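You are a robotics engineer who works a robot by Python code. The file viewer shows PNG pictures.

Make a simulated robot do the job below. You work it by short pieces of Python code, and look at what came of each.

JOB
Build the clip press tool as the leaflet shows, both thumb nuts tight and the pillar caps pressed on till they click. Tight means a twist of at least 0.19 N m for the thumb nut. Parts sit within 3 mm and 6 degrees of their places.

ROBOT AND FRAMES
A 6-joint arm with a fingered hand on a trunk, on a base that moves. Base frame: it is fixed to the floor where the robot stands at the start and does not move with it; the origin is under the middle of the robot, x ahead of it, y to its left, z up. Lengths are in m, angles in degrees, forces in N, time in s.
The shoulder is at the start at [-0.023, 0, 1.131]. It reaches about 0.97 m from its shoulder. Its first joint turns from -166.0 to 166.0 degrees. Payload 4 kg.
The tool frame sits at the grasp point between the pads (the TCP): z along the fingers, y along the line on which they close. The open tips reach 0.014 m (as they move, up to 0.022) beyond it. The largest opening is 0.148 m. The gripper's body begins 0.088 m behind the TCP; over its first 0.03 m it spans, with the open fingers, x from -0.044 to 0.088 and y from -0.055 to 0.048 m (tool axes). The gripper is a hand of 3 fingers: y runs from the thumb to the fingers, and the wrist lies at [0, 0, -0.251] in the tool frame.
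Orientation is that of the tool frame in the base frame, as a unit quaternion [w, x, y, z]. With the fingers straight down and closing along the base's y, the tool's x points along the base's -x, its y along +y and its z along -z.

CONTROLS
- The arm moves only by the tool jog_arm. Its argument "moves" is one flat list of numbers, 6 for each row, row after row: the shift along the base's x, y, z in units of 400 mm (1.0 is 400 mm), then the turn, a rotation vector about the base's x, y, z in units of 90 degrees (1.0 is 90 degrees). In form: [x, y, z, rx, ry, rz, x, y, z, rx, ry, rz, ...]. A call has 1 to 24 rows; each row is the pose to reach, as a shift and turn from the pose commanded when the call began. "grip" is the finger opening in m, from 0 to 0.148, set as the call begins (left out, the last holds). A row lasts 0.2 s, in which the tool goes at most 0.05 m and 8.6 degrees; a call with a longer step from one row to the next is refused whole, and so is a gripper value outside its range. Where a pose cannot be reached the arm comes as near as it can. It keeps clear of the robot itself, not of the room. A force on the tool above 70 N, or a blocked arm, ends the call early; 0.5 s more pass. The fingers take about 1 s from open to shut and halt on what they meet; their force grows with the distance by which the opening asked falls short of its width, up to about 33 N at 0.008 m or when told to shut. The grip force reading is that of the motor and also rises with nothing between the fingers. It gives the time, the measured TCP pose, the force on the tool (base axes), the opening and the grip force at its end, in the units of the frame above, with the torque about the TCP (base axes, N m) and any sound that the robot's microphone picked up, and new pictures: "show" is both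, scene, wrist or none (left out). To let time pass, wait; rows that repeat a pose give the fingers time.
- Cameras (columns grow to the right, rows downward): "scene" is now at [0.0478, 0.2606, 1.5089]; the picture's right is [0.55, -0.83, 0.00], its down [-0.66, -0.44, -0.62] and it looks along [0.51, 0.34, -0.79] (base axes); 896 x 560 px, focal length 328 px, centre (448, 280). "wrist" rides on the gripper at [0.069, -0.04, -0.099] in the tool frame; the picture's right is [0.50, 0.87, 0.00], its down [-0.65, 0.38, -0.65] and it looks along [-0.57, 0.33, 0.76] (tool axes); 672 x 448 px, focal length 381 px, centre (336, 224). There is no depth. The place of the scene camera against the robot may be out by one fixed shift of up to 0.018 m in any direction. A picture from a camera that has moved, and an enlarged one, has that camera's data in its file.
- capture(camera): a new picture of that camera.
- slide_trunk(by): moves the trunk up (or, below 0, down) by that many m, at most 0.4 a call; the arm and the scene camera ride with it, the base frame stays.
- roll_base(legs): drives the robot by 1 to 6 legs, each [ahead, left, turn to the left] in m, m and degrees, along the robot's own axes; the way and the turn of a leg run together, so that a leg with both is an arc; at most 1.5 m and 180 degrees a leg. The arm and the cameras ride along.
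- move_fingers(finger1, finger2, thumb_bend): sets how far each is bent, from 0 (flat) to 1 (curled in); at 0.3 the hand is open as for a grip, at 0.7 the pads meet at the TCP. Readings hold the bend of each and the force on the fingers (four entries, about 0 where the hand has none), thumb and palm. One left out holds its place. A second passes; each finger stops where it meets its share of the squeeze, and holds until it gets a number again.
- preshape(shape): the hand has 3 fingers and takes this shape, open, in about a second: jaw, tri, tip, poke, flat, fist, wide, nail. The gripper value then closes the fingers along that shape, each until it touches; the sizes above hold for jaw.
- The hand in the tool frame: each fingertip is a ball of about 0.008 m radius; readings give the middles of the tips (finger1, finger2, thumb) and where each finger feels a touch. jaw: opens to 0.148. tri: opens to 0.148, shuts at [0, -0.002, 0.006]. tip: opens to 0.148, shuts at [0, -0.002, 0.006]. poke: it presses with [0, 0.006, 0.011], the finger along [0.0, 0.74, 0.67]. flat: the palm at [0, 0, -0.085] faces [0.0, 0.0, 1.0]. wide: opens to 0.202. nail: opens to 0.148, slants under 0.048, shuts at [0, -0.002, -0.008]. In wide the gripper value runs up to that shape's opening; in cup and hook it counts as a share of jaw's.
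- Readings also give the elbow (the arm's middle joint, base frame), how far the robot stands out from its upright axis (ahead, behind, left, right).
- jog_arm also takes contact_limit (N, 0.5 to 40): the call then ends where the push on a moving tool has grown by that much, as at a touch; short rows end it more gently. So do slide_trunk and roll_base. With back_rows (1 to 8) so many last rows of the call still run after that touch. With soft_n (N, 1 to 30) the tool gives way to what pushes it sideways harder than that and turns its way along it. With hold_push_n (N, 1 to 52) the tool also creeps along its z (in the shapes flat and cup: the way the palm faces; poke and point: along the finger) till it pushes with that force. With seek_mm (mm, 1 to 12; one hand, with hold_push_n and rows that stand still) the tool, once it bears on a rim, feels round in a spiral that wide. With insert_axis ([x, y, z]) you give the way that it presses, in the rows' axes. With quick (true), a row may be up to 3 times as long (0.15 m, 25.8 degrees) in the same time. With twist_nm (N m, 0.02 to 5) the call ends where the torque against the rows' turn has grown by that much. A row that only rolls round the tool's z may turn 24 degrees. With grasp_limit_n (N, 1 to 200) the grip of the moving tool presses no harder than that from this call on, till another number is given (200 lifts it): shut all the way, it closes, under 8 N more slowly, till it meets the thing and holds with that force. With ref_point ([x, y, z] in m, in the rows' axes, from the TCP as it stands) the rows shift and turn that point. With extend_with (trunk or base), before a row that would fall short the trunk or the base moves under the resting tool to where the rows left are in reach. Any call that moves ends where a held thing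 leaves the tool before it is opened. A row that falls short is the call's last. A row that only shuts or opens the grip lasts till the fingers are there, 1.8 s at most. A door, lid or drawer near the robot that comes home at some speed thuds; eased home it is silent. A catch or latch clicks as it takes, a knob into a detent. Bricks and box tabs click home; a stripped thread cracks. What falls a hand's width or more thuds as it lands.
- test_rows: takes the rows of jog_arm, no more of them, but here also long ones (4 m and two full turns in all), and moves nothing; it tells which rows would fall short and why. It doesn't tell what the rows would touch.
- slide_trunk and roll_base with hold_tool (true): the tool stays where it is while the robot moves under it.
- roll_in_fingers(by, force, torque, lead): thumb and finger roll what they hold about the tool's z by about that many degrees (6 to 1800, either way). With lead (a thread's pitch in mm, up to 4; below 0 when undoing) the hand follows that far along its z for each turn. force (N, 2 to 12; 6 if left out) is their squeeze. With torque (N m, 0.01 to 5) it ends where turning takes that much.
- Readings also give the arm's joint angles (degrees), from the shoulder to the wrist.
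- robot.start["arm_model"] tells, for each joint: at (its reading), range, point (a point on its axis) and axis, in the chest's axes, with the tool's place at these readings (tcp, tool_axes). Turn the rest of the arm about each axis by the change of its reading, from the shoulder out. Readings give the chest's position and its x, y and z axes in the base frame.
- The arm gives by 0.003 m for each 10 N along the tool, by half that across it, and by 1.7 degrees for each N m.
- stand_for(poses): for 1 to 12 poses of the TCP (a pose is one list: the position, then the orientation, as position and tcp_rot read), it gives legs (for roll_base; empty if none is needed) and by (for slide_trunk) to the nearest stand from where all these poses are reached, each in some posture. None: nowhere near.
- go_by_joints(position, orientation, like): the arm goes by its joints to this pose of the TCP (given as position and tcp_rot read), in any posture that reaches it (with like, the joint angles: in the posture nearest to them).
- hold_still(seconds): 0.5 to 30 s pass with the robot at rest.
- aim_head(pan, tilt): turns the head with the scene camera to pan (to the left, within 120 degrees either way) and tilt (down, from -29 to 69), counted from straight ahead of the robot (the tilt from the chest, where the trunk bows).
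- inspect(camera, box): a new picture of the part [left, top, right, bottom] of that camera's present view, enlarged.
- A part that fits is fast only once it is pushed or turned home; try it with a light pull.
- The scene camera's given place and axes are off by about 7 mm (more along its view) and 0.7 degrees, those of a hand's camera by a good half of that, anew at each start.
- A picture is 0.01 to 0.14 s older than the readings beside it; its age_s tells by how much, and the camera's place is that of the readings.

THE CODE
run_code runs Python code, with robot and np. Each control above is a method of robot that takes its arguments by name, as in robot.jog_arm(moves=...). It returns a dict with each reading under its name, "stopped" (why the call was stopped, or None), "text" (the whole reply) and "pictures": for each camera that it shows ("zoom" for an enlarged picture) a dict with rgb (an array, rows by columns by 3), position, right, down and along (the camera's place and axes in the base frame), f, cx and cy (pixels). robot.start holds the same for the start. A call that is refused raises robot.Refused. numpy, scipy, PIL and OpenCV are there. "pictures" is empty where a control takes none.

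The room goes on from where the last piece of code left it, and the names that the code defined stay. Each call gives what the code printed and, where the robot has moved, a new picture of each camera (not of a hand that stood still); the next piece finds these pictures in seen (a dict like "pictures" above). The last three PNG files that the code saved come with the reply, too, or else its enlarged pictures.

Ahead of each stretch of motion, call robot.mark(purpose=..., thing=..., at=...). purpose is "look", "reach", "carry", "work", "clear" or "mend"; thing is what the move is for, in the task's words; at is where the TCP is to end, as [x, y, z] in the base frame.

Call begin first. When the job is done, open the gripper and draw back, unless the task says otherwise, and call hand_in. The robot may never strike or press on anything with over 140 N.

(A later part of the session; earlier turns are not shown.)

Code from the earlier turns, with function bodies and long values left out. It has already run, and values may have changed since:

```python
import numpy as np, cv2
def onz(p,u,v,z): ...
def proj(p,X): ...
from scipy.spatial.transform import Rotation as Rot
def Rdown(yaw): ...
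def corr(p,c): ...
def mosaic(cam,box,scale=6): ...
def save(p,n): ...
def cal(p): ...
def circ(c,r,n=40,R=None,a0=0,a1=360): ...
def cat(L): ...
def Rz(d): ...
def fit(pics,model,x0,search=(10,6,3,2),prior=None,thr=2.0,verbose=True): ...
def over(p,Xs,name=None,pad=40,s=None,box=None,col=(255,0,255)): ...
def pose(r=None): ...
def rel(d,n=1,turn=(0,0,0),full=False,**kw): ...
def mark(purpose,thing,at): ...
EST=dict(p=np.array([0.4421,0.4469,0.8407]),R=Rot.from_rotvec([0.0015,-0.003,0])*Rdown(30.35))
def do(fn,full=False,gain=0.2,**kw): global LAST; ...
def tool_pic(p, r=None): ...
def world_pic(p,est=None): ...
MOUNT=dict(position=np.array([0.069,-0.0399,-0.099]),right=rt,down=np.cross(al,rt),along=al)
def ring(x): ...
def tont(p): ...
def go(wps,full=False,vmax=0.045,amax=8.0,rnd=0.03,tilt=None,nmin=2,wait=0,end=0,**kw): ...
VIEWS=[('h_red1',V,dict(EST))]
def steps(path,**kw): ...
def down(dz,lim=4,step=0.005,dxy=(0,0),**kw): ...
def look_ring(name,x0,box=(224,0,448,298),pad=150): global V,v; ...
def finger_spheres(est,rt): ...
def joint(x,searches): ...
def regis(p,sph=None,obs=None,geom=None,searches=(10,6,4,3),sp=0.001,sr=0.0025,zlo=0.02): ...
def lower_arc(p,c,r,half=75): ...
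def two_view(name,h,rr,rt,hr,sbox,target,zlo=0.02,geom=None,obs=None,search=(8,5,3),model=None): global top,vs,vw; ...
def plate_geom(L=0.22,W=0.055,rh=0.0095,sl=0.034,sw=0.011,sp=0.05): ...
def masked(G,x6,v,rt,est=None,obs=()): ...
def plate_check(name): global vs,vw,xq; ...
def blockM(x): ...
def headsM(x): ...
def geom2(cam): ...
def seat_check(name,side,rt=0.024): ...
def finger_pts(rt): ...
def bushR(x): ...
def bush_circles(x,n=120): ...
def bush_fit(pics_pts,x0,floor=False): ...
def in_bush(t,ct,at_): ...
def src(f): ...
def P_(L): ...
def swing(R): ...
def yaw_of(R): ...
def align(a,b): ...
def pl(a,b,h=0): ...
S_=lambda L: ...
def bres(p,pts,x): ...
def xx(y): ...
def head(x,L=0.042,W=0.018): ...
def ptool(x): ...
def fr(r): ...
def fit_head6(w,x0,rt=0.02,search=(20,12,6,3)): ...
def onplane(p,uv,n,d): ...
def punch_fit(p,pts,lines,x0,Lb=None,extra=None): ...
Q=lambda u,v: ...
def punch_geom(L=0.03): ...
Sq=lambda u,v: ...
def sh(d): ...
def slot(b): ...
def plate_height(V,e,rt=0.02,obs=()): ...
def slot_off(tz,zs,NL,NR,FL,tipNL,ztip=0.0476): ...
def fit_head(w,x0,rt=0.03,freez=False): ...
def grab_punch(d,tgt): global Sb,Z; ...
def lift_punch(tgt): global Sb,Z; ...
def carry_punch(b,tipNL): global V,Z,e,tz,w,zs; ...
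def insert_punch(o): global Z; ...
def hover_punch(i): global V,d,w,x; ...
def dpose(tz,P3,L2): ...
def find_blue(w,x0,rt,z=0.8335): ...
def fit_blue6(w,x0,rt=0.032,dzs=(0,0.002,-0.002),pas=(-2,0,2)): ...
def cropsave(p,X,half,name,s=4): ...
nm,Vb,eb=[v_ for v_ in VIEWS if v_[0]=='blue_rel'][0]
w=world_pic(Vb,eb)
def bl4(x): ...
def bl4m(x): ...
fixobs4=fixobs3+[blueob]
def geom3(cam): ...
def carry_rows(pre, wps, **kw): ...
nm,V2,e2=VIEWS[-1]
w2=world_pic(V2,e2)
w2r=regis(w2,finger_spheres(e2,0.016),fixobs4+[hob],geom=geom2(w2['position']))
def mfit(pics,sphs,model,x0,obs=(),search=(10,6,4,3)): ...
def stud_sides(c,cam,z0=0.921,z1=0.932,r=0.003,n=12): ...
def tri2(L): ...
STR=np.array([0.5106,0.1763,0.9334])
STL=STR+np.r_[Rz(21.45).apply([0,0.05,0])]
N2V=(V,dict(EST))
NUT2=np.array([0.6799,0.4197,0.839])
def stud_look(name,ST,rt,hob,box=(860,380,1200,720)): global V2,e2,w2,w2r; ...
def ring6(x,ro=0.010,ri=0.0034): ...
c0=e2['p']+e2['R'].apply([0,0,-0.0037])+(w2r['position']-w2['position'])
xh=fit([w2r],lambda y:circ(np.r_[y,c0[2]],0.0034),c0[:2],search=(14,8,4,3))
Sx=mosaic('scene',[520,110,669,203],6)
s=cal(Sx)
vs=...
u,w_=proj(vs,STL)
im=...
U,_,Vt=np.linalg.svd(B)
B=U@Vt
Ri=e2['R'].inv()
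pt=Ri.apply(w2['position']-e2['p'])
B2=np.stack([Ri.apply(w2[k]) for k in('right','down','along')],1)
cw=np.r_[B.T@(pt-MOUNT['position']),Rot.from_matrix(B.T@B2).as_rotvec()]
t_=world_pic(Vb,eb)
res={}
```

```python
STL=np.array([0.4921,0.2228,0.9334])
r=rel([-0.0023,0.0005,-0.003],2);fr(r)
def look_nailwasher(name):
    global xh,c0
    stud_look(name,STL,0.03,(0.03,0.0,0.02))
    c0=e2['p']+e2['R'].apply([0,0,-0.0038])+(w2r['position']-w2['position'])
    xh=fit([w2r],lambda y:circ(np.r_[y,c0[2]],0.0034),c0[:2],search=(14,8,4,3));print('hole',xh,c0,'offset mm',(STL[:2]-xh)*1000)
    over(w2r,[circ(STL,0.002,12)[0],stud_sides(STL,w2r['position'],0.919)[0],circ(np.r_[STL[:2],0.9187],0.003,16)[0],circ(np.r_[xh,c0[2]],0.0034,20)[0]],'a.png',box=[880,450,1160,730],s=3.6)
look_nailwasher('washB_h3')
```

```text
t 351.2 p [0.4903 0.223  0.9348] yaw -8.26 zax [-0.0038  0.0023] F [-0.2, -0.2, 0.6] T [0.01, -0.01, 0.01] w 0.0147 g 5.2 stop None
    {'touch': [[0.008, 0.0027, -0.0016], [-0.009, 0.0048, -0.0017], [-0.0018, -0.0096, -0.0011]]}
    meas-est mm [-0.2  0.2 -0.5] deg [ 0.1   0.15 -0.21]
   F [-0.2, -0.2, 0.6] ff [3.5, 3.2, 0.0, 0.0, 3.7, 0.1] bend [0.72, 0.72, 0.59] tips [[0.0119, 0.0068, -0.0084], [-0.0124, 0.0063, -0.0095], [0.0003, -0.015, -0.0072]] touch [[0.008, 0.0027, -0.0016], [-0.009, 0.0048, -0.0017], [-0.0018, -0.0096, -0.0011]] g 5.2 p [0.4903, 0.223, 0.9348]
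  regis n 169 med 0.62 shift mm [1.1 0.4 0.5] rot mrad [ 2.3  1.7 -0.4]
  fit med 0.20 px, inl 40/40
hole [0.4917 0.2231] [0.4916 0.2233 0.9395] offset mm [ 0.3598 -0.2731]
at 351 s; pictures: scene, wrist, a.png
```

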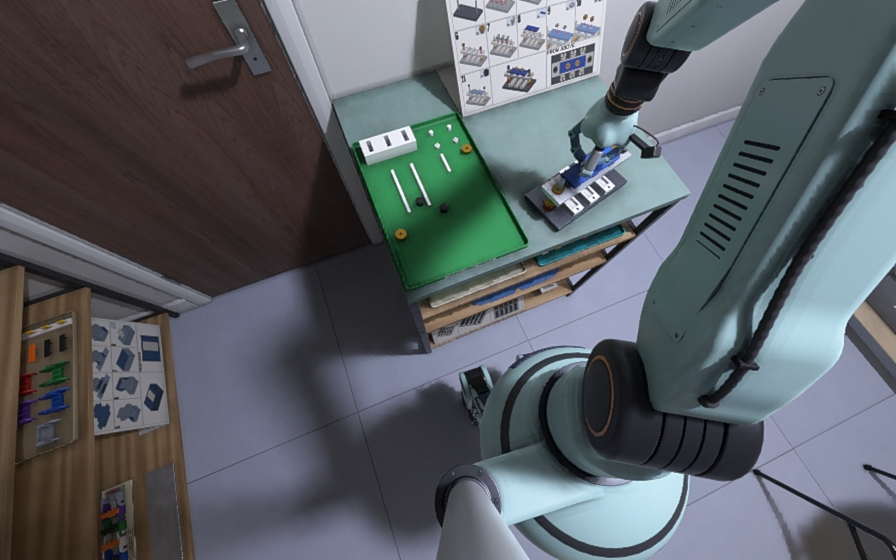

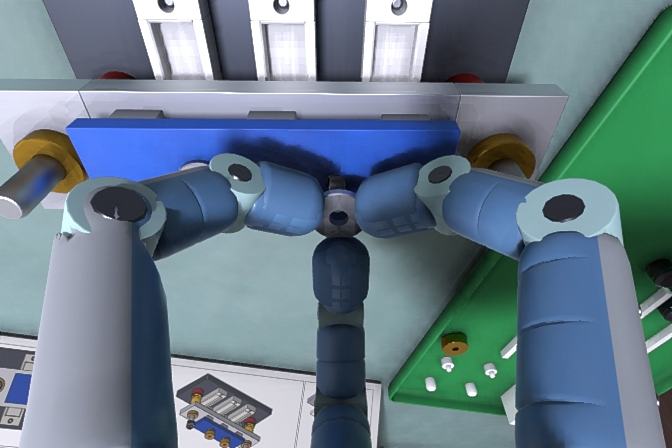

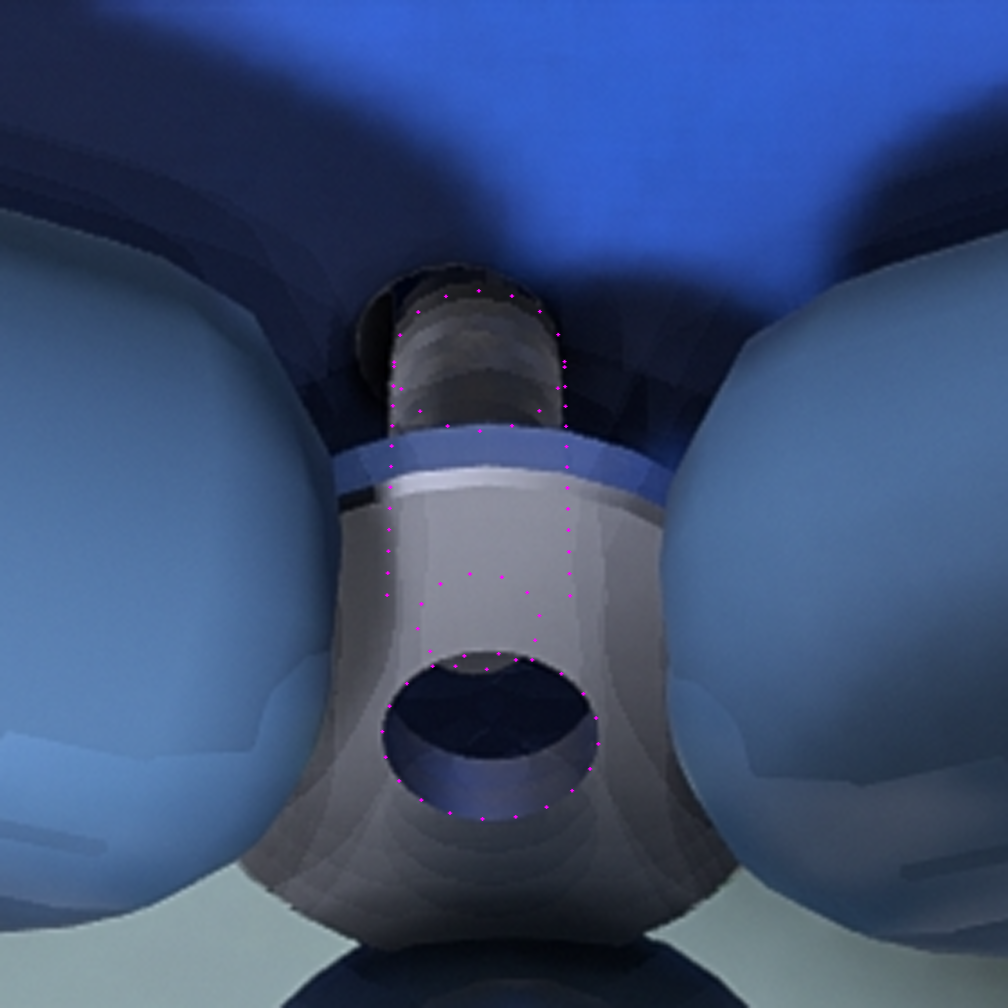

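```python
r=down(0.0065,lim=1.5,step=0.0022,dxy=(0.0003,-0.0003));fr(r)
V=mosaic('wrist',[224,0,448,298],3)
save(cv2.resize(V['rgb'][400:800,150:550],(1000,1000),interpolation=cv2.INTER_CUBIC),'a.png')
```

```text
t 352.2 p [0.4916 0.2233 0.9283] yaw -8.26 zax [-0.0038  0.0023] F [0.2, 0.5, -0.5] T [0.02, 0.01, -0.04] w 0.0147 g 5.2 stop None
    {'touch': [[0.0084, 0.0035, -0.0019], [-0.0089, 0.0049, -0.0026], [-0.0016, -0.0098, -0.0004]]}
    tips [[0.0119, 0.0068, -0.0084], [-0.0124, 0.0063, -0.0095], [0.0003, -0.015, -0.0072]] ff [3.4, 3.1, 0.0, 0.0, 3.8, 0.0] bend [0.72, 0.72, 0.59] J [24.6, 25.2, 0.0, 110.5, 4.8, 38.1, -109.9]
    meas-est mm [ 0.8  0.7 -0.4] deg [ 0.08  0.12 -0.17]
    went 6.9 of 6.5 mm
   F [0.2, 0.5, -0.5] ff [3.4, 3.1, 0.0, 0.0, 3.8, 0.0] bend [0.72, 0.72, 0.59] tips [[0.0119, 0.0068, -0.0084], [-0.0124, 0.0063, -0.0095], [0.0003, -0.015, -0.0072]] touch [[0.0084, 0.0035, -0.0019], [-0.0089, 0.0049, -0.0026], [-0.0016, -0.0098, -0.0004]] g 5.2 p [0.4916, 0.2233, 0.9283]
at 352 s; pictures: scene, wrist, a.png
```

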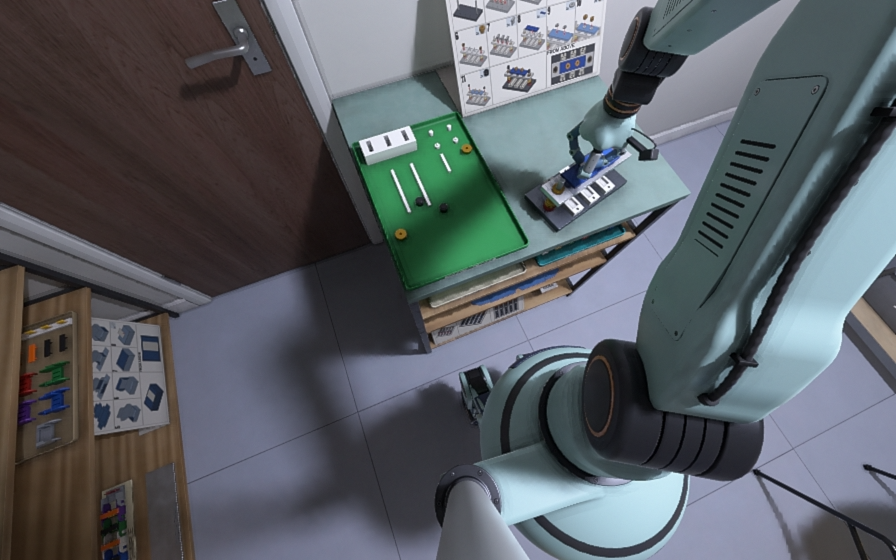

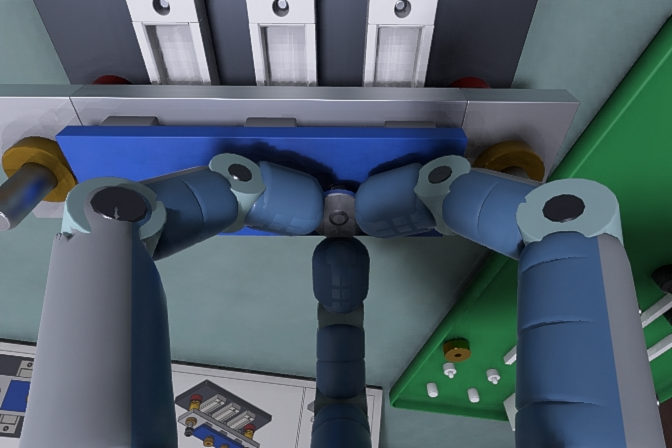

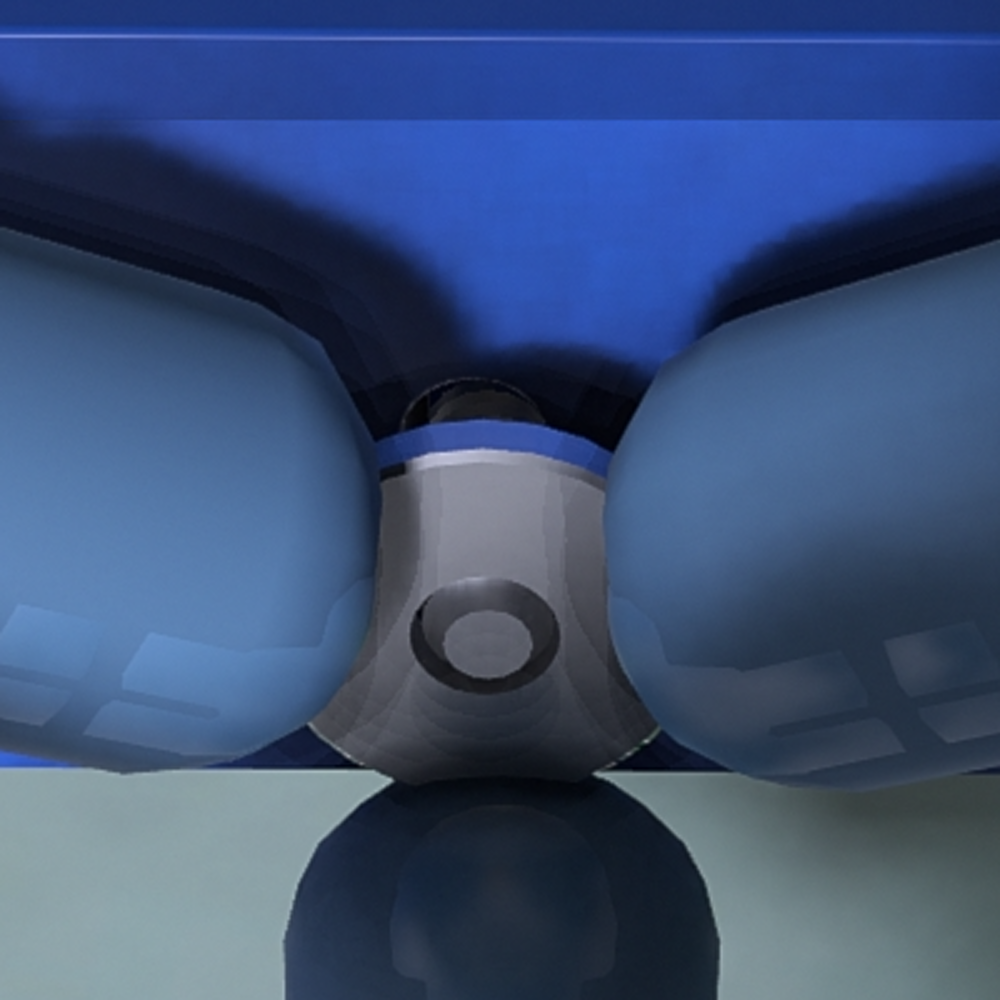

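```python
r=down(0.0072,lim=2.5,step=0.004,dxy=(0,0));fr(r)
INSL=EST['p'].copy()
mark('clear','washer',np.r_[EST['p'][:2],0.96])
r=rel([0,0,0],1,grip=0.032);fr(r)
V=mosaic('wrist',[224,0,448,298],3);VIEWS.append(('washB_rel',V,dict(EST)))
save(cv2.resize(V['rgb'][300:800,100:600],(1000,1000),interpolation=cv2.INTER_CUBIC),'b.png')
# rim beside nut 2, from the hand picture taken over washer B
vv=world_pic(*N2V)
for uv in ((107,10),(90,200),(67,420)): print('rim inner top',tont(onz(vv,*uv,0.8373)))
print('nut2',tont(NUT2))
```

```text
t 352.9 p [0.4914 0.223  0.9225] yaw -8.26 zax [-0.0038  0.0023] F [0.1, 0.0, -0.7] T [0.01, 0.01, 0.03] w 0.0147 g 5.6 stop None
    {'touch': [[0.0077, 0.0029, -0.0021], [-0.0086, 0.0046, -0.0023], [-0.0018, -0.0099, -0.0014]]}
    tips [[0.0119, 0.0068, -0.0084], [-0.0124, 0.0063, -0.0095], [0.0003, -0.015, -0.0072]] ff [3.4, 3.1, 0.1, 0.0, 3.8, 0.0] bend [0.72, 0.72, 0.59] J [24.6, 25.9, 0.0, 110.6, 4.8, 37.2, -110.0]
    meas-est mm [0.5 0.3 1.1] deg [ 0.07  0.1  -0.13]
    went 6.1 of 7.2 mm
   F [0.1, 0.0, -0.7] ff [3.4, 3.1, 0.1, 0.0, 3.8, 0.0] bend [0.72, 0.72, 0.59] tips [[0.0119, 0.0068, -0.0084], [-0.0124, 0.0063, -0.0095], [0.0003, -0.015, -0.0072]] touch [[0.0077, 0.0029, -0.0021], [-0.0086, 0.0046, -0.0023], [-0.0018, -0.0099, -0.0014]] g 5.6 p [0.4914, 0.223, 0.9225]
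t 354.2 p [0.4916 0.2224 0.9218] yaw -8.26 zax [-0.0038  0.0023] F [-0.8, -0.6, -0.2] T [0.02, -0.01, -0.02] w 0.032 g 0.1 stop None
    {'mean force': [-0.07, -0.13, -0.19]}
    meas-est mm [ 0.6 -0.4  0.2] deg [ 0.05  0.08 -0.11]
   F [-0.8, -0.6, -0.2] ff [0.1, 0.1, 0.0, 0.1, 0.0, 0.0] bend [0.66, 0.67, 0.54] tips [[0.0193, 0.0118, -0.0079], [-0.0202, 0.0117, -0.0094], [-0.0001, -0.0237, -0.0082]] touch None g 0.1 p [0.4916, 0.2224, 0.9218]
rim inner top [0.7203 0.3032]
rim inner top [0.7399 0.3037]
rim inner top [0.7688 0.304 ]
nut2 [0.7285 0.3283]
at 354 s; pictures: scene, wrist, b.png
```

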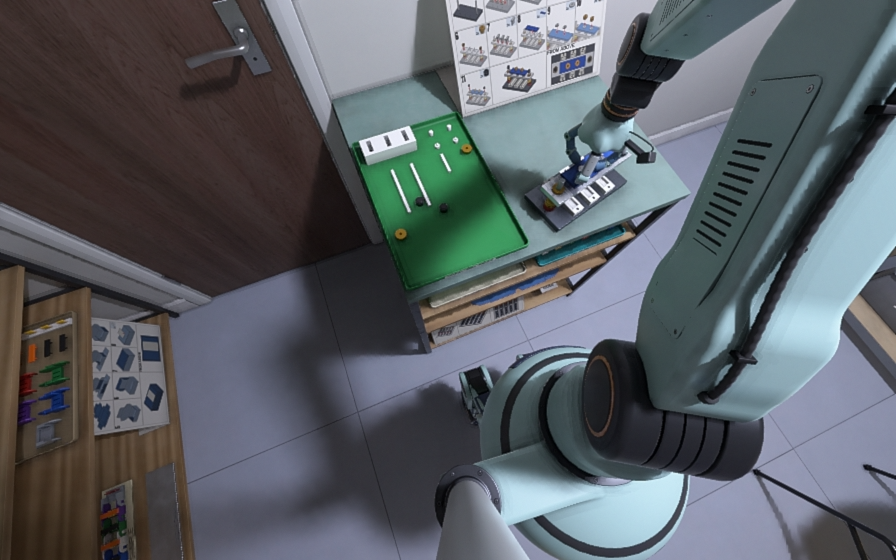

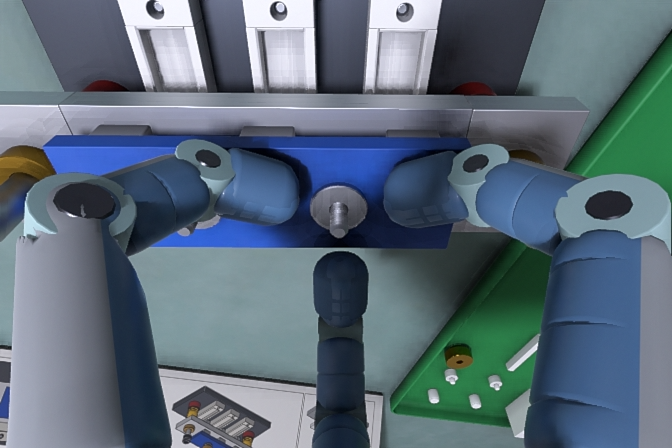

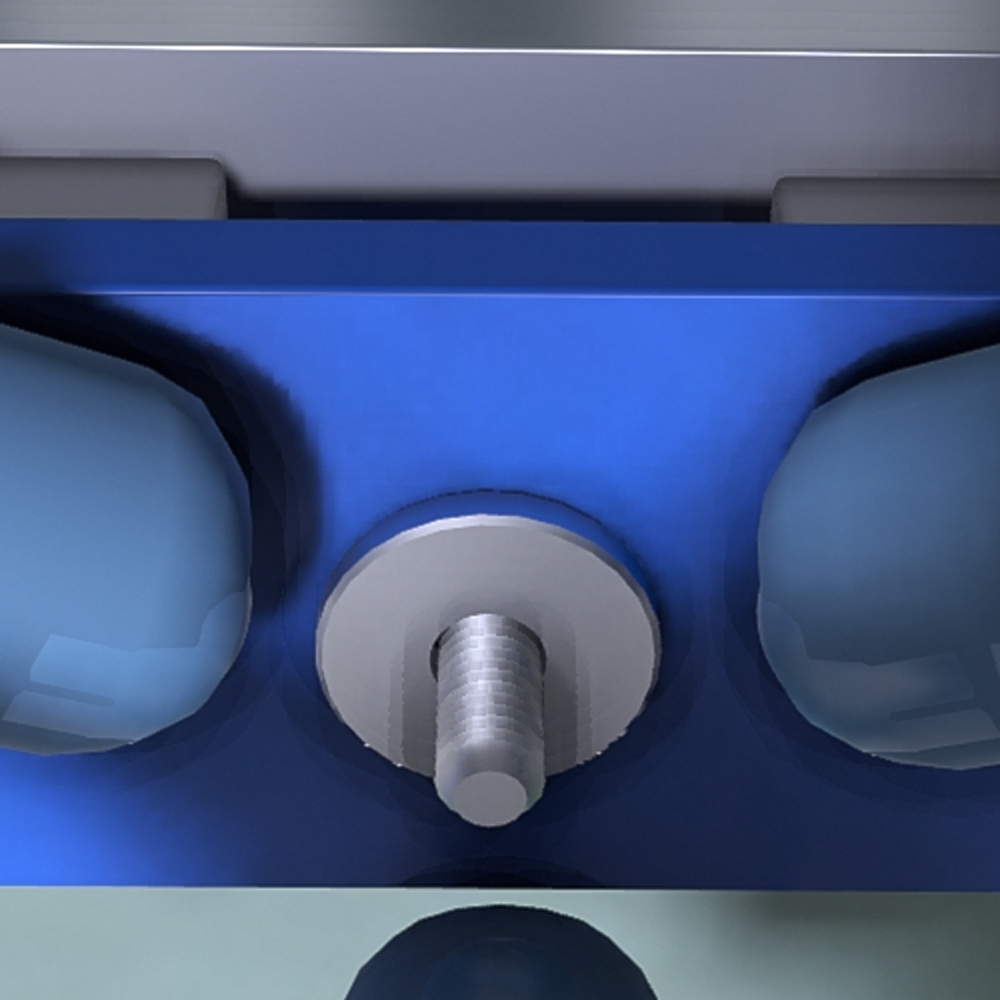

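```python
mark('reach','thumb nut',np.r_[NUT2[:2],0.84])
r=go([(np.r_[EST['p'][:2],0.965],-8),(np.r_[0.58,0.315,0.965],-32),(np.r_[NUT2[:2],0.90],-53),(np.r_[NUT2[:2],0.885],-53)]);fr(r)
r=do(robot.preshape,False,shape='tip')
r=go([(np.r_[NUT2[:2],0.864],-53)],grip=0.033,vmax=0.006,nmin=4);fr(r)
xn=look_ring('nut2',np.r_[NUT2,0.0122,0.0034],pad=200)
```

```text
t 356.6 p [0.68   0.4191 0.8847] yaw -53.08 zax [-0.0054 -0.0063] F [0.7, 0.0, 0.3] T [0.05, 0.0, 0.02] w 0.032 g 0.0 stop None
    meas-est mm [ 0.1 -0.6 -0.3] deg [-0.36  0.31 -0.08]
   F [0.7, 0.0, 0.3] ff [0.1, 0.1, 0.0, 0.0, 0.0, 0.0] bend [0.66, 0.67, 0.54] tips [[0.0209, 0.0122, -0.0076], [-0.0202, 0.0117, -0.0094], [-0.0001, -0.0237, -0.0082]] touch None g 0.0 p [0.68, 0.4191, 0.8847]
t 357.5 p [0.6798 0.4188 0.8852] yaw -52.98 zax [-0.0027 -0.0054] F [-0.6, -0.2, 0.9] T [0.03, -0.01, 0.03] w 0.143 g 0.1 stop None
t 359.1 p [0.6796 0.4203 0.8643] yaw -52.98 zax [-0.0027 -0.0054] F [0.4, -0.7, 0.0] T [-0.01, -0.02, 0.01] w 0.0594 g 0.1 stop None
    meas-est mm [-0.3  0.6  0.3] deg [-0.31  0.15  0.02]
   F [0.4, -0.7, 0.0] ff [0.0, 0.1, 0.0, 0.0, 0.1, 0.0] bend [0.56, 0.57, 0.51] tips [[0.029, 0.0168, 0.0065], [-0.028, 0.016, 0.0073], [0.0003, -0.0425, 0.0059]] touch None g 0.1 p [0.6796, 0.4203, 0.8643]
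  fit med 0.15 px, inl 77/80
  fit med 0.09 px, inl 77/80
nut2 [0.6799 0.4197 0.839 ] free z [0.6797 0.4205 0.839 ] fixed z [0.6797 0.4205 0.839  0.0122 0.0034] tool [0.0006 0.0003 0.0251]
at 359 s; pictures: scene, wrist, a.png
```

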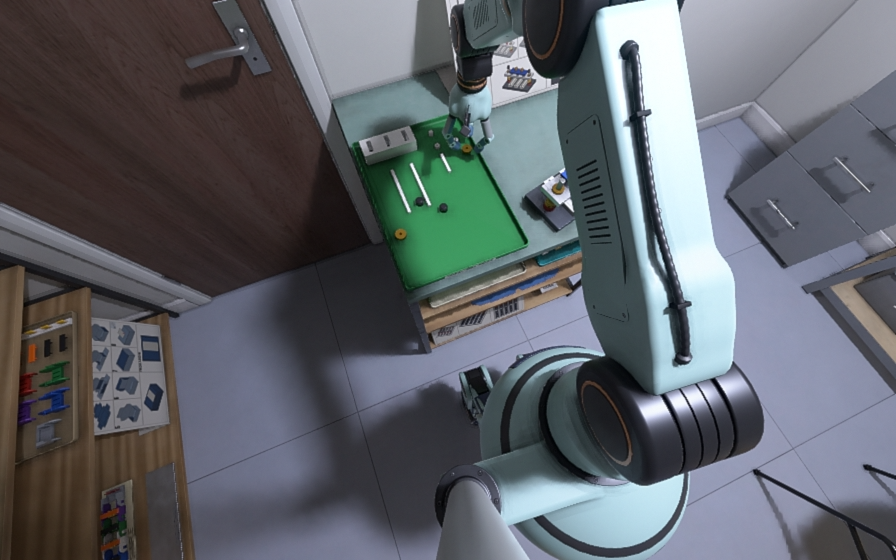

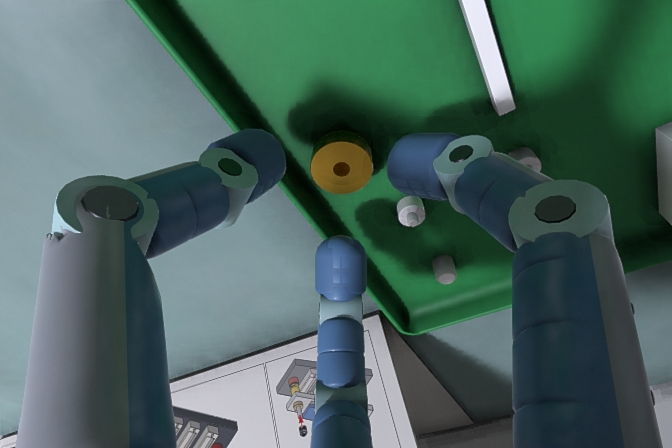

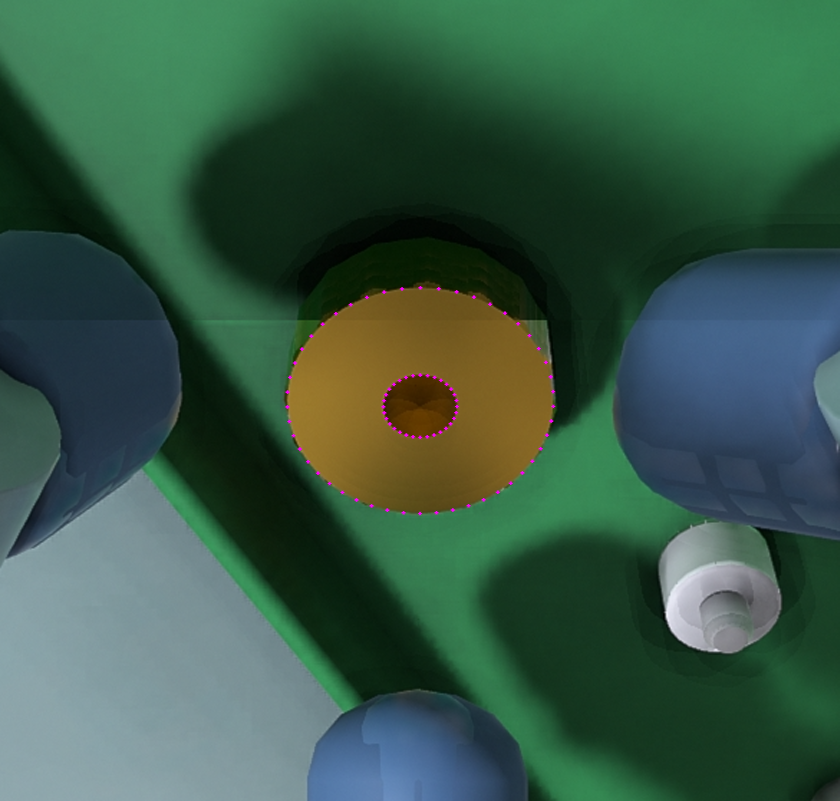

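```python
pic=robot.capture(camera='wrist');print(pic.get('fingertips'),pic.get('gripper_width'))
r=down(EST['p'][2]-0.8398,lim=3,step=0.005,dxy=(0.0,0.0005));fr(r)
if r['position'][2]<0.8415:
    r=rel([0,0,0],4,grip=0,grasp_limit_n=9);fr(r)
xn=look_ring('nut2g',np.r_[0.6797,0.4205,0.839,0.0122,0.0034],pad=200)
```

```text
None None
t 360.9 p [0.6801 0.4206 0.8397] yaw -52.98 zax [-0.0027 -0.0054] F [-0.6, -0.8, -0.1] T [0.01, 0.01, -0.03] w 0.0321 g 0.0 stop None
    tips [[0.0207, 0.0114, 0.0058], [-0.0211, 0.0118, 0.0055], [0.0002, -0.0239, 0.0056]] ff [0.1, 0.0, 0.1, 0.0, 0.0, 0.0] bend [0.61, 0.61, 0.62] J [-0.5, 51.1, 0.0, 74.1, -0.4, 47.8, -36.1]
    meas-est mm [ 0.3  0.3 -0.1] deg [-0.25  0.12  0.02]
    went 24.4 of 24.3 mm
   F [-0.6, -0.8, -0.1] ff [0.1, 0.0, 0.1, 0.0, 0.0, 0.0] bend [0.61, 0.61, 0.62] tips [[0.0207, 0.0114, 0.0058], [-0.0211, 0.0118, 0.0055], [0.0002, -0.0239, 0.0056]] touch None g 0.0 p [0.6801, 0.4206, 0.8397]
t 362.7 p [0.6802 0.4206 0.8394] yaw -52.98 zax [-0.0027 -0.0054] F [-1.0, 0.4, 0.1] T [0.04, -0.02, 0.03] w 0.0216 g 9.0 stop None
    {'mean force': [0.03, 0.11, 0.12], 'touch': [[0.0112, 0.0061, 0.005], [-0.0107, 0.0071, 0.0054], [-0.0003, -0.0111, 0.0056]]}
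    meas-est mm [ 0.3  0.2 -0.4] deg [-0.2   0.1   0.02]
   F [-1.0, 0.4, 0.1] ff [7.7, 7.6, 0.0, 0.0, 7.8, 0.0] bend [0.65, 0.65, 0.64] tips [[0.0146, 0.009, 0.0041], [-0.0164, 0.0092, 0.005], [0.0003, -0.0167, 0.0052]] touch [[0.0112, 0.0061, 0.005], [-0.0107, 0.0071, 0.0054], [-0.0003, -0.0111, 0.0056]] g 9.0 p [0.6802, 0.4206, 0.8394]
  fit med 0.19 px, inl 66/80
  fit med 0.14 px, inl 67/80
nut2g [0.6797 0.4205 0.839 ] free z [0.6806 0.4213 0.8401] fixed z [0.6815 0.421  0.839  0.0123 0.0034] tool [-0.0004  0.0016  0.0007]
at 363 s; pictures: scene, wrist, a.png
```

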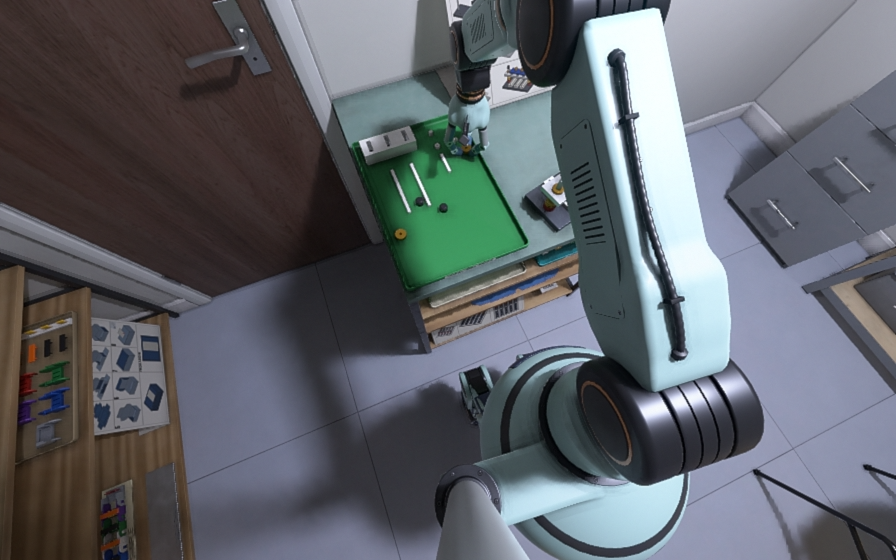

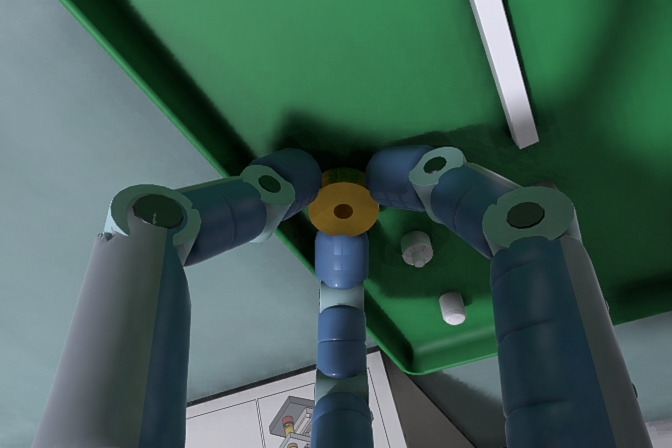

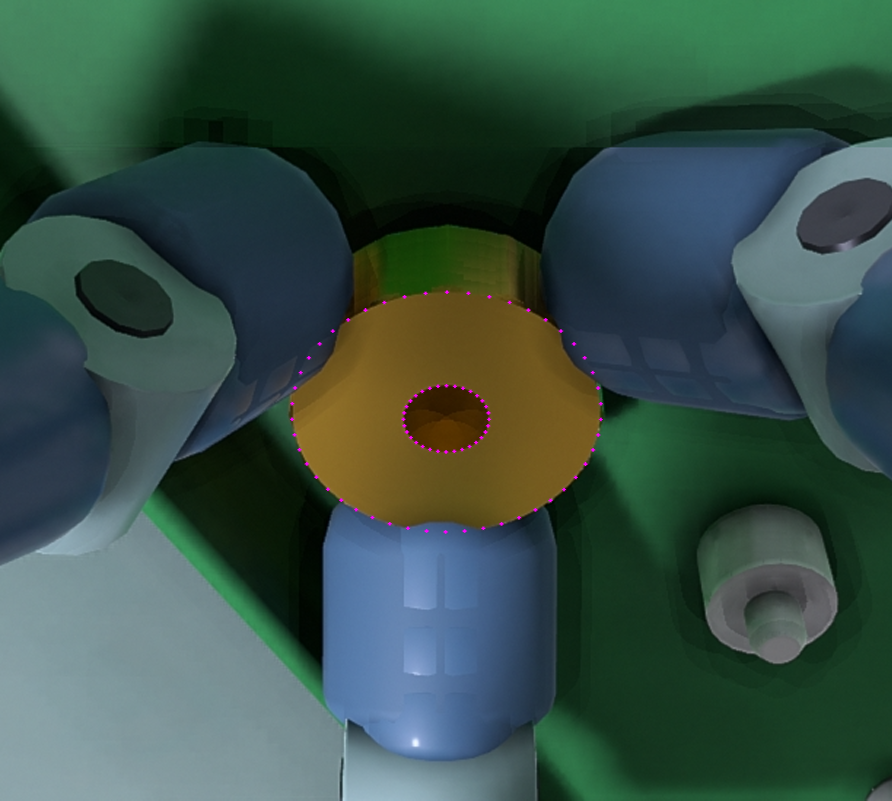

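```python
hN=np.array([0.0,0.0012,0.0])
tg=STR[:2]-Rdown(-8).apply(hN)[:2]-np.array([0.0008,0.0003])
mark('carry','thumb nut',np.r_[tg,0.944])
r=carry_rows([0.008],[(np.r_[EST['p'][:2],0.90],-50),(np.r_[0.59,0.29,0.975],-25),(np.r_[tg,0.975],-8),(np.r_[tg,0.952],-8)]);fr(r)
def ring6n(x,ro=0.0122,ri=0.0034):
    R=Rot.from_rotvec([x[3],x[4],0],degrees=True);return cat([circ(x[:3],ro,48,R),circ(x[:3],ri,32,R)])
def look_nut(name,ST,h=hN):
    global xn,xn6,c0
    stud_look(name,ST,0.018,(0.0125,-0.0135,0.0))
    c0=e2['p']+e2['R'].apply(h)+(w2r['position']-w2['position'])
    sph=finger_spheres(e2,0.018);sph=(sph[0],sph[1]-0.0045)
    xn=mfit([w2r],[sph],lambda y:ring(np.r_[y,0.0122,0.0034]),c0,search=(14,8,4,3))
    xn6=mfit([w2r],[sph],ring6n,np.r_[xn,0,0],search=(4,3))
    xz=mfit([w2r],[sph],lambda y:ring(np.r_[y,c0[2],0.0122,0.0034]),c0[:2],search=(14,8,4,3))
    print('nut top',xn,'tilt fit',xn6,'fixed z',xz,c0[2],'\noffset mm',(ST-xn)*1000,(ST[:2]-xz)*1000,'tool',e2['R'].inv().apply(xn-e2['p']-(w2r['position']-w2['position'])))
    over(w2r,[circ(ST,0.002,12)[0],stud_sides(ST,w2r['position'],0.922)[0],circ(np.r_[ST[:2],0.9215],0.0096,40)[0],ring(np.r_[xn,0.0122,0.0034])[0],circ(xn-[0,0,0.010],0.0122,40)[0]],'a.png',box=[840,380,1220,760],s=2.7)
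look_nut('nut2_h',STR)
```

```text
t 365.6 p [0.5085 0.1749 0.9521] yaw -7.80 zax [-0.004   0.0003] F [-0.1, 0.6, 0.2] T [0.01, 0.01, 0.0] w 0.0216 g 9.1 stop None
    {'touch': [[0.0112, 0.0062, 0.0047], [-0.0108, 0.0071, 0.0046], [0.0002, -0.0115, 0.005]]}
    meas-est mm [-1.1  0.1  0.1] deg [0.02 0.23 0.2 ]
   F [-0.1, 0.6, 0.2] ff [7.5, 7.6, 0.0, 0.1, 7.7, 0.0] bend [0.65, 0.65, 0.65] tips [[0.0146, 0.009, 0.0041], [-0.0164, 0.0092, 0.005], [0.0003, -0.0167, 0.0052]] touch [[0.0112, 0.0062, 0.0047], [-0.0108, 0.0071, 0.0046], [0.0002, -0.0115, 0.005]] g 9.1 p [0.5085, 0.1749, 0.9521]
  regis n 208 med 0.70 shift mm [0.9 0.3 0.1] rot mrad [ 3.2  0.3 -2.2]
  mfit med 0.16 n [73]
  mfit med 0.13 n [73]
  mfit med 0.19 n [74]
nut top [0.5103 0.1763 0.9518] tilt fit [ 0.5104  0.1763  0.9516  0.393  -0.1253] fixed z [0.5101 0.1762] 0.952070958058317 
offset mm [  0.3487   0.0377 -18.4235] [0.5238 0.1218] tool [0.0002 0.0012 0.0002]
at 366 s; pictures: scene, wrist, a.png
```

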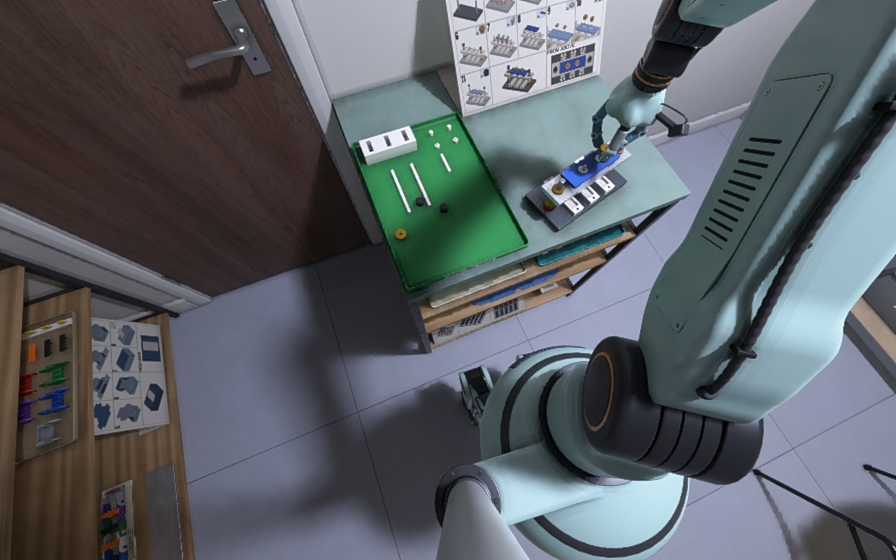

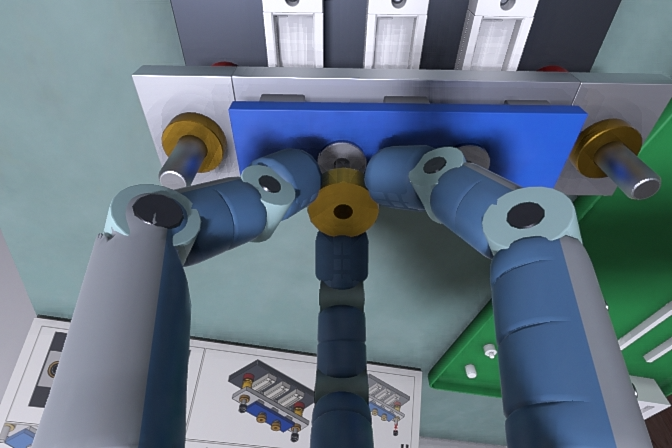

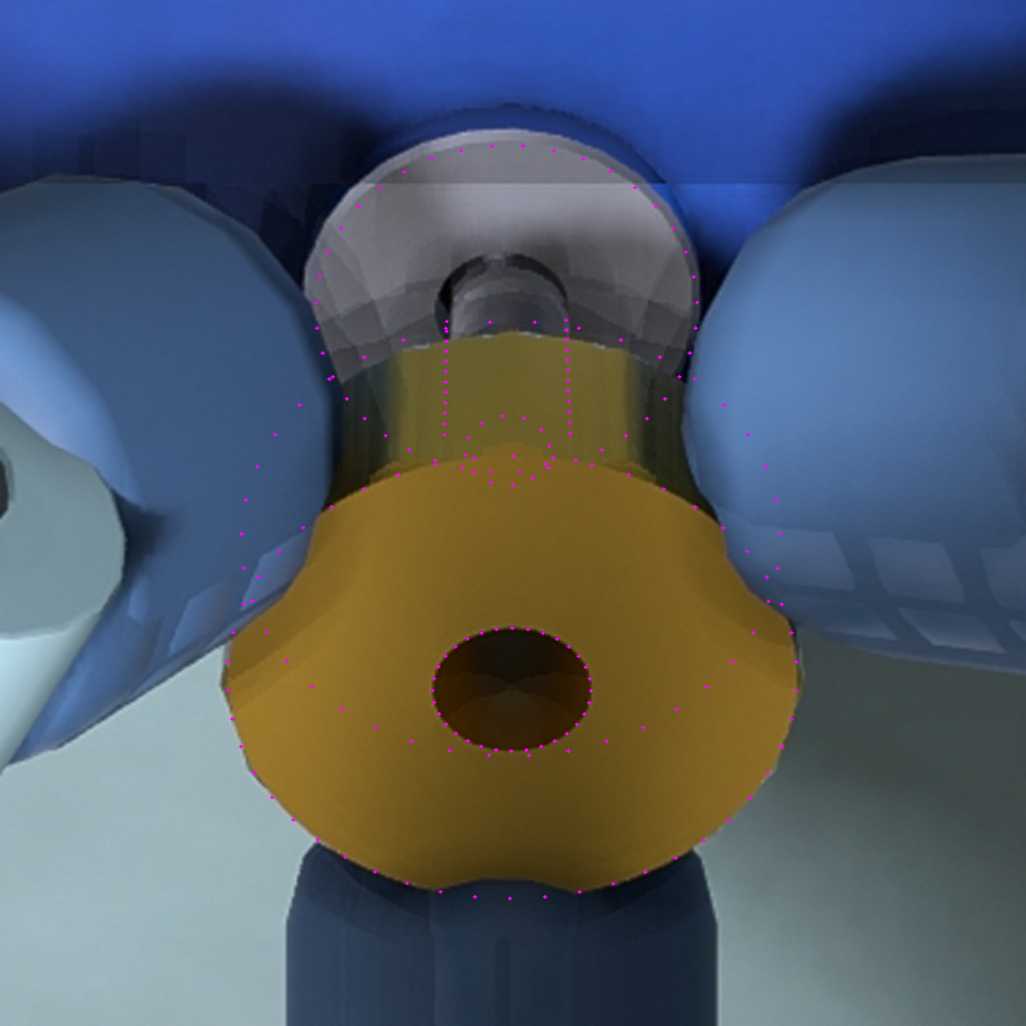

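```python
r=down(0.016,lim=3,step=0.002,dxy=(0.0001,0.0));fr(r);print(r['text'][:900])
look_nut('nut2_on',STR)
```

```text
t 367.9 p [0.51   0.1747 0.9381] yaw -7.80 zax [-0.0041 -0.0017] F [-0.2, -0.5, 2.1] T [-0.01, -0.03, 0.0] w 0.0215 g 8.8 stop stopped in row 8: the force on the tool changed by as much as was asked; the commanded pose now lies on the row's line, as far along as the tool got
    {'touch': [[0.0114, 0.0063, 0.0061], [-0.0112, 0.0069, 0.005], [0.0, -0.0103, 0.0049]]}
    tips [[0.0146, 0.009, 0.0041], [-0.0164, 0.0092, 0.005], [0.0003, -0.0167, 0.0052]] ff [8.3, 8.2, 0.0, 0.1, 8.1, 0.0] bend [0.65, 0.65, 0.64] J [28.8, 28.6, 0.0, 102.2, 4.9, 43.2, -114.3]
    went 13.9 of 16.0 mm
   F [-0.2, -0.5, 2.1] ff [8.3, 8.2, 0.0, 0.1, 8.1, 0.0] bend [0.65, 0.65, 0.64] tips [[0.0146, 0.009, 0.0041], [-0.0164, 0.0092, 0.005], [0.0003, -0.0167, 0.0052]] touch [[0.0114, 0.0063, 0.0061], [-0.0112, 0.0069, 0.005], [0.0, -0.0103, 0.0049]] g 8.8 p [0.51, 0.1747, 0.9381]
t: 367.9
position: [0.51, 0.1747, 0.9381]
tcp_rot: [-0.002, 0.068, 0.998, -0.001]
contact_force: [-0.2, -0.5, 2.1]
ft_torque: [-0.01, -0.03, 0.0]
gripper_width: 0.0215
grasp_force: 8.8
shape: tip
bend: [0.65, 0.65, 0.64]
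finger forces: [8.3, 8.2, 0.0, 0.1, 8.1, 0.0]
fingertips: [[0.0146, 0.009, 0.0041], [-0.0164, 0.0092, 0.005], [0.0003, -0.0167, 0.0052]]
touch: [[0.0114, 0.0063, 0.0061], [-0.0112, 0.0069, 0.005], [0.0, -0.0103, 0.0049]]
joint angles: [28.8, 28.6, 0.0, 102.2, 4.9, 43.2, -114.3]
elbow: [0.288, 0.3133, 1.4147]
joints allow a turn about the tool's z of: [280.0, -50.0]
trunk travel left (down, up): [-0.28, 0.036]
robot x, y, heading: [0.0862, 0.415, 0.0]
stands out: [0.485, 0.274, 0.344, 0.303]
chest position: [0.0317, 0.4153, 1.1354]
chest axes: [[0.992, 0.0015, -0.1261], [-0.0015, 1.0, -0.0001], [0.1261, 0.0003, 0.992]]
head pan, tilt: [-15.1, 68.8]
stopped in row 8: the f
  regis n 192 med 0.88 shift mm [1.3 0.4 0.5] rot mrad [ 2.7  0.4 -2.3]
  mfit med 0.13 n [77]
  mfit med 0.14 n [77]
  mfit med 0.25 n [75]
nut top [0.5106 0.1764 0.9391] tilt fit [ 0.5107  0.1765  0.9391 -0.1464 -0.0812] fixed z [0.5109 0.1766] 0.9386421157831549 
offset mm [-0.0478 -0.1466 -5.6582] [-0.346  -0.2902] tool [ 0.0003  0.0012 -0.0004]
at 368 s; pictures: scene, wrist, a.png
```

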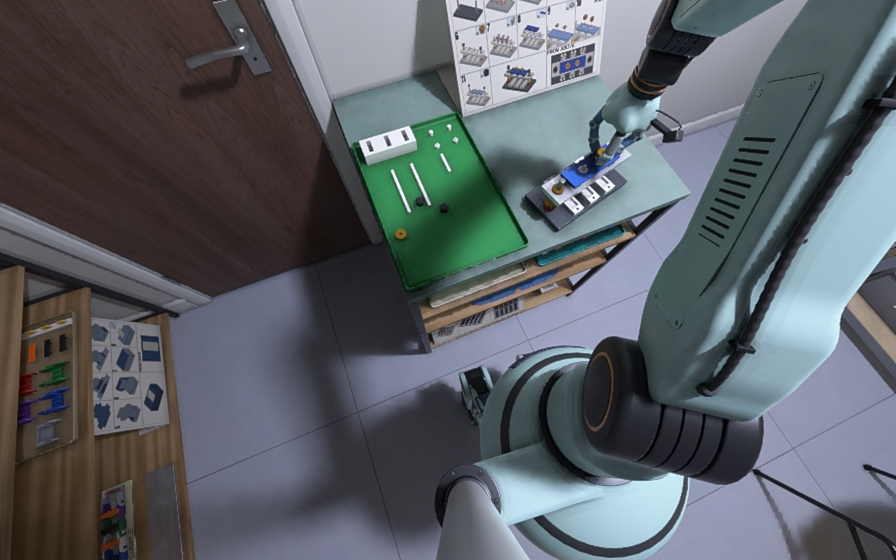

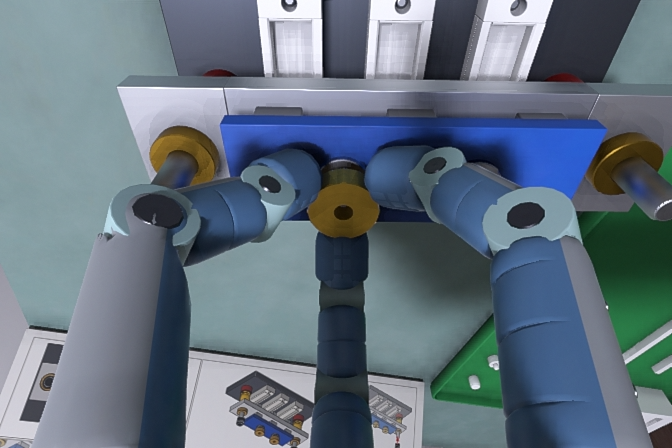

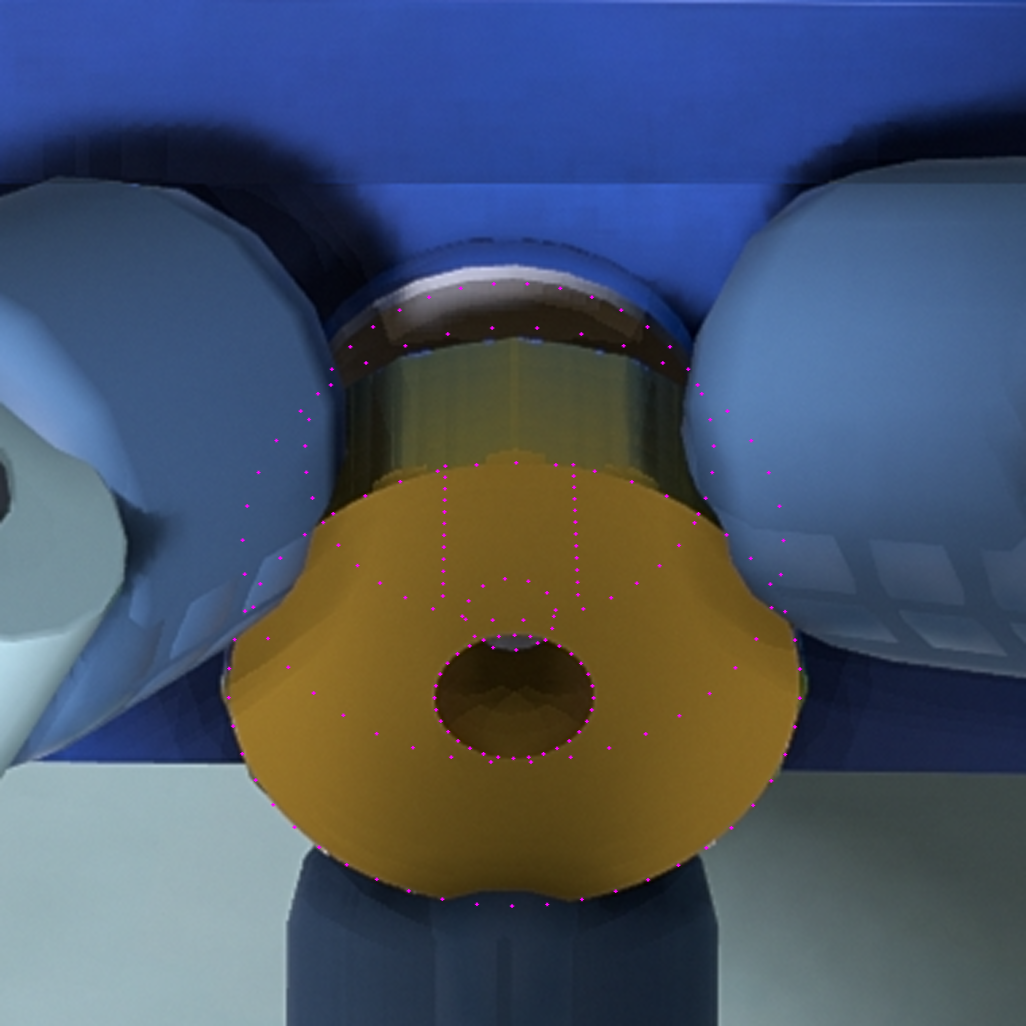

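```python
mark('work','thumb nut',np.r_[EST['p'][:2],0.9345])
r=robot.roll_in_fingers(by=540,force=7,torque=0.25,lead=1.0);LAST=r
print(r['text'][:2500])
print([k for k in r.keys()])
EST['p']=np.r_[EST['p'][:2],r['position'][2]]
print(pose(r)[0],yaw_of(pose(r)[1]))
if abs(yaw_of(pose(r)[1])-yaw_of(EST['R']))>1.5: EST['R']=pose(r)[1]
look_nut('nut2_r1',STR)
```

```text
t: 397.1
position: [0.5104, 0.176, 0.9363]
tcp_rot: [-0.006, 0.998, -0.069, -0.001]
contact_force: [0.2, 0.3, -0.2]
mean force: [-0.14, -0.08, 0.24]
ft_torque: [0.0, 0.02, -0.05]
gripper_width: 0.0325
grasp_force: 0.0
shape: tip
bend: [0.61, 0.62, 0.61]
finger forces: [0.1, 0.0, 0.0, 0.1, 0.0, 0.0]
fingertips: [[0.0214, 0.0121, 0.0057], [-0.02, 0.0121, 0.0065], [-0.0005, -0.023, 0.0059]]
joint angles: [29.0, 28.9, 0.0, 102.1, 5.8, 43.2, 64.9]
elbow: [0.2862, 0.3103, 1.4142]
trunk travel left (down, up): [-0.28, 0.036]
robot x, y, heading: [0.0862, 0.415, 0.0]
stands out: [0.525, 0.274, 0.344, 0.3]
chest position: [0.0318, 0.4152, 1.1354]
chest axes: [[0.992, 0.0015, -0.1261], [-0.0016, 1.0, 0.0], [0.1261, 0.0002, 0.992]]
head pan, tilt: [-15.1, 68.8]
fingers rolled: 540.0
strokes: 4
['stopped', 'text', 't', 'position', 'tcp_rot', 'contact_force', 'mean force', 'ft_torque', 'gripper_width', 'grasp_force', 'shape', 'bend', 'finger forces', 'fingertips', 'joint angles', 'elbow', 'trunk travel left (down, up)', 'robot x, y, heading', 'stands out', 'chest position', 'chest axes', 'head pan, tilt', 'fingers rolled', 'strokes', 'pictures']
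[0.5104 0.176  0.9363] -187.91007527064338
  regis n 170 med 1.07 shift mm [-0.2  1.1 -0.2] rot mrad [ 1.7 -0.2  0.8]
  mfit med 0.28 n [79]
  mfit med 0.25 n [79]
  mfit med 0.83 n [78]
nut top [0.5098 0.1755 0.9375] tilt fit [ 0.5099  0.1755  0.9375  0.1438 -0.0229] fixed z [0.5088 0.175 ] 0.93605156814422 
offset mm [ 0.7836  0.8304 -4.0728] [1.7894 1.2603] tool [ 0.0006  0.0004 -0.0014]
at 397 s; pictures: scene, wrist, a.png
```

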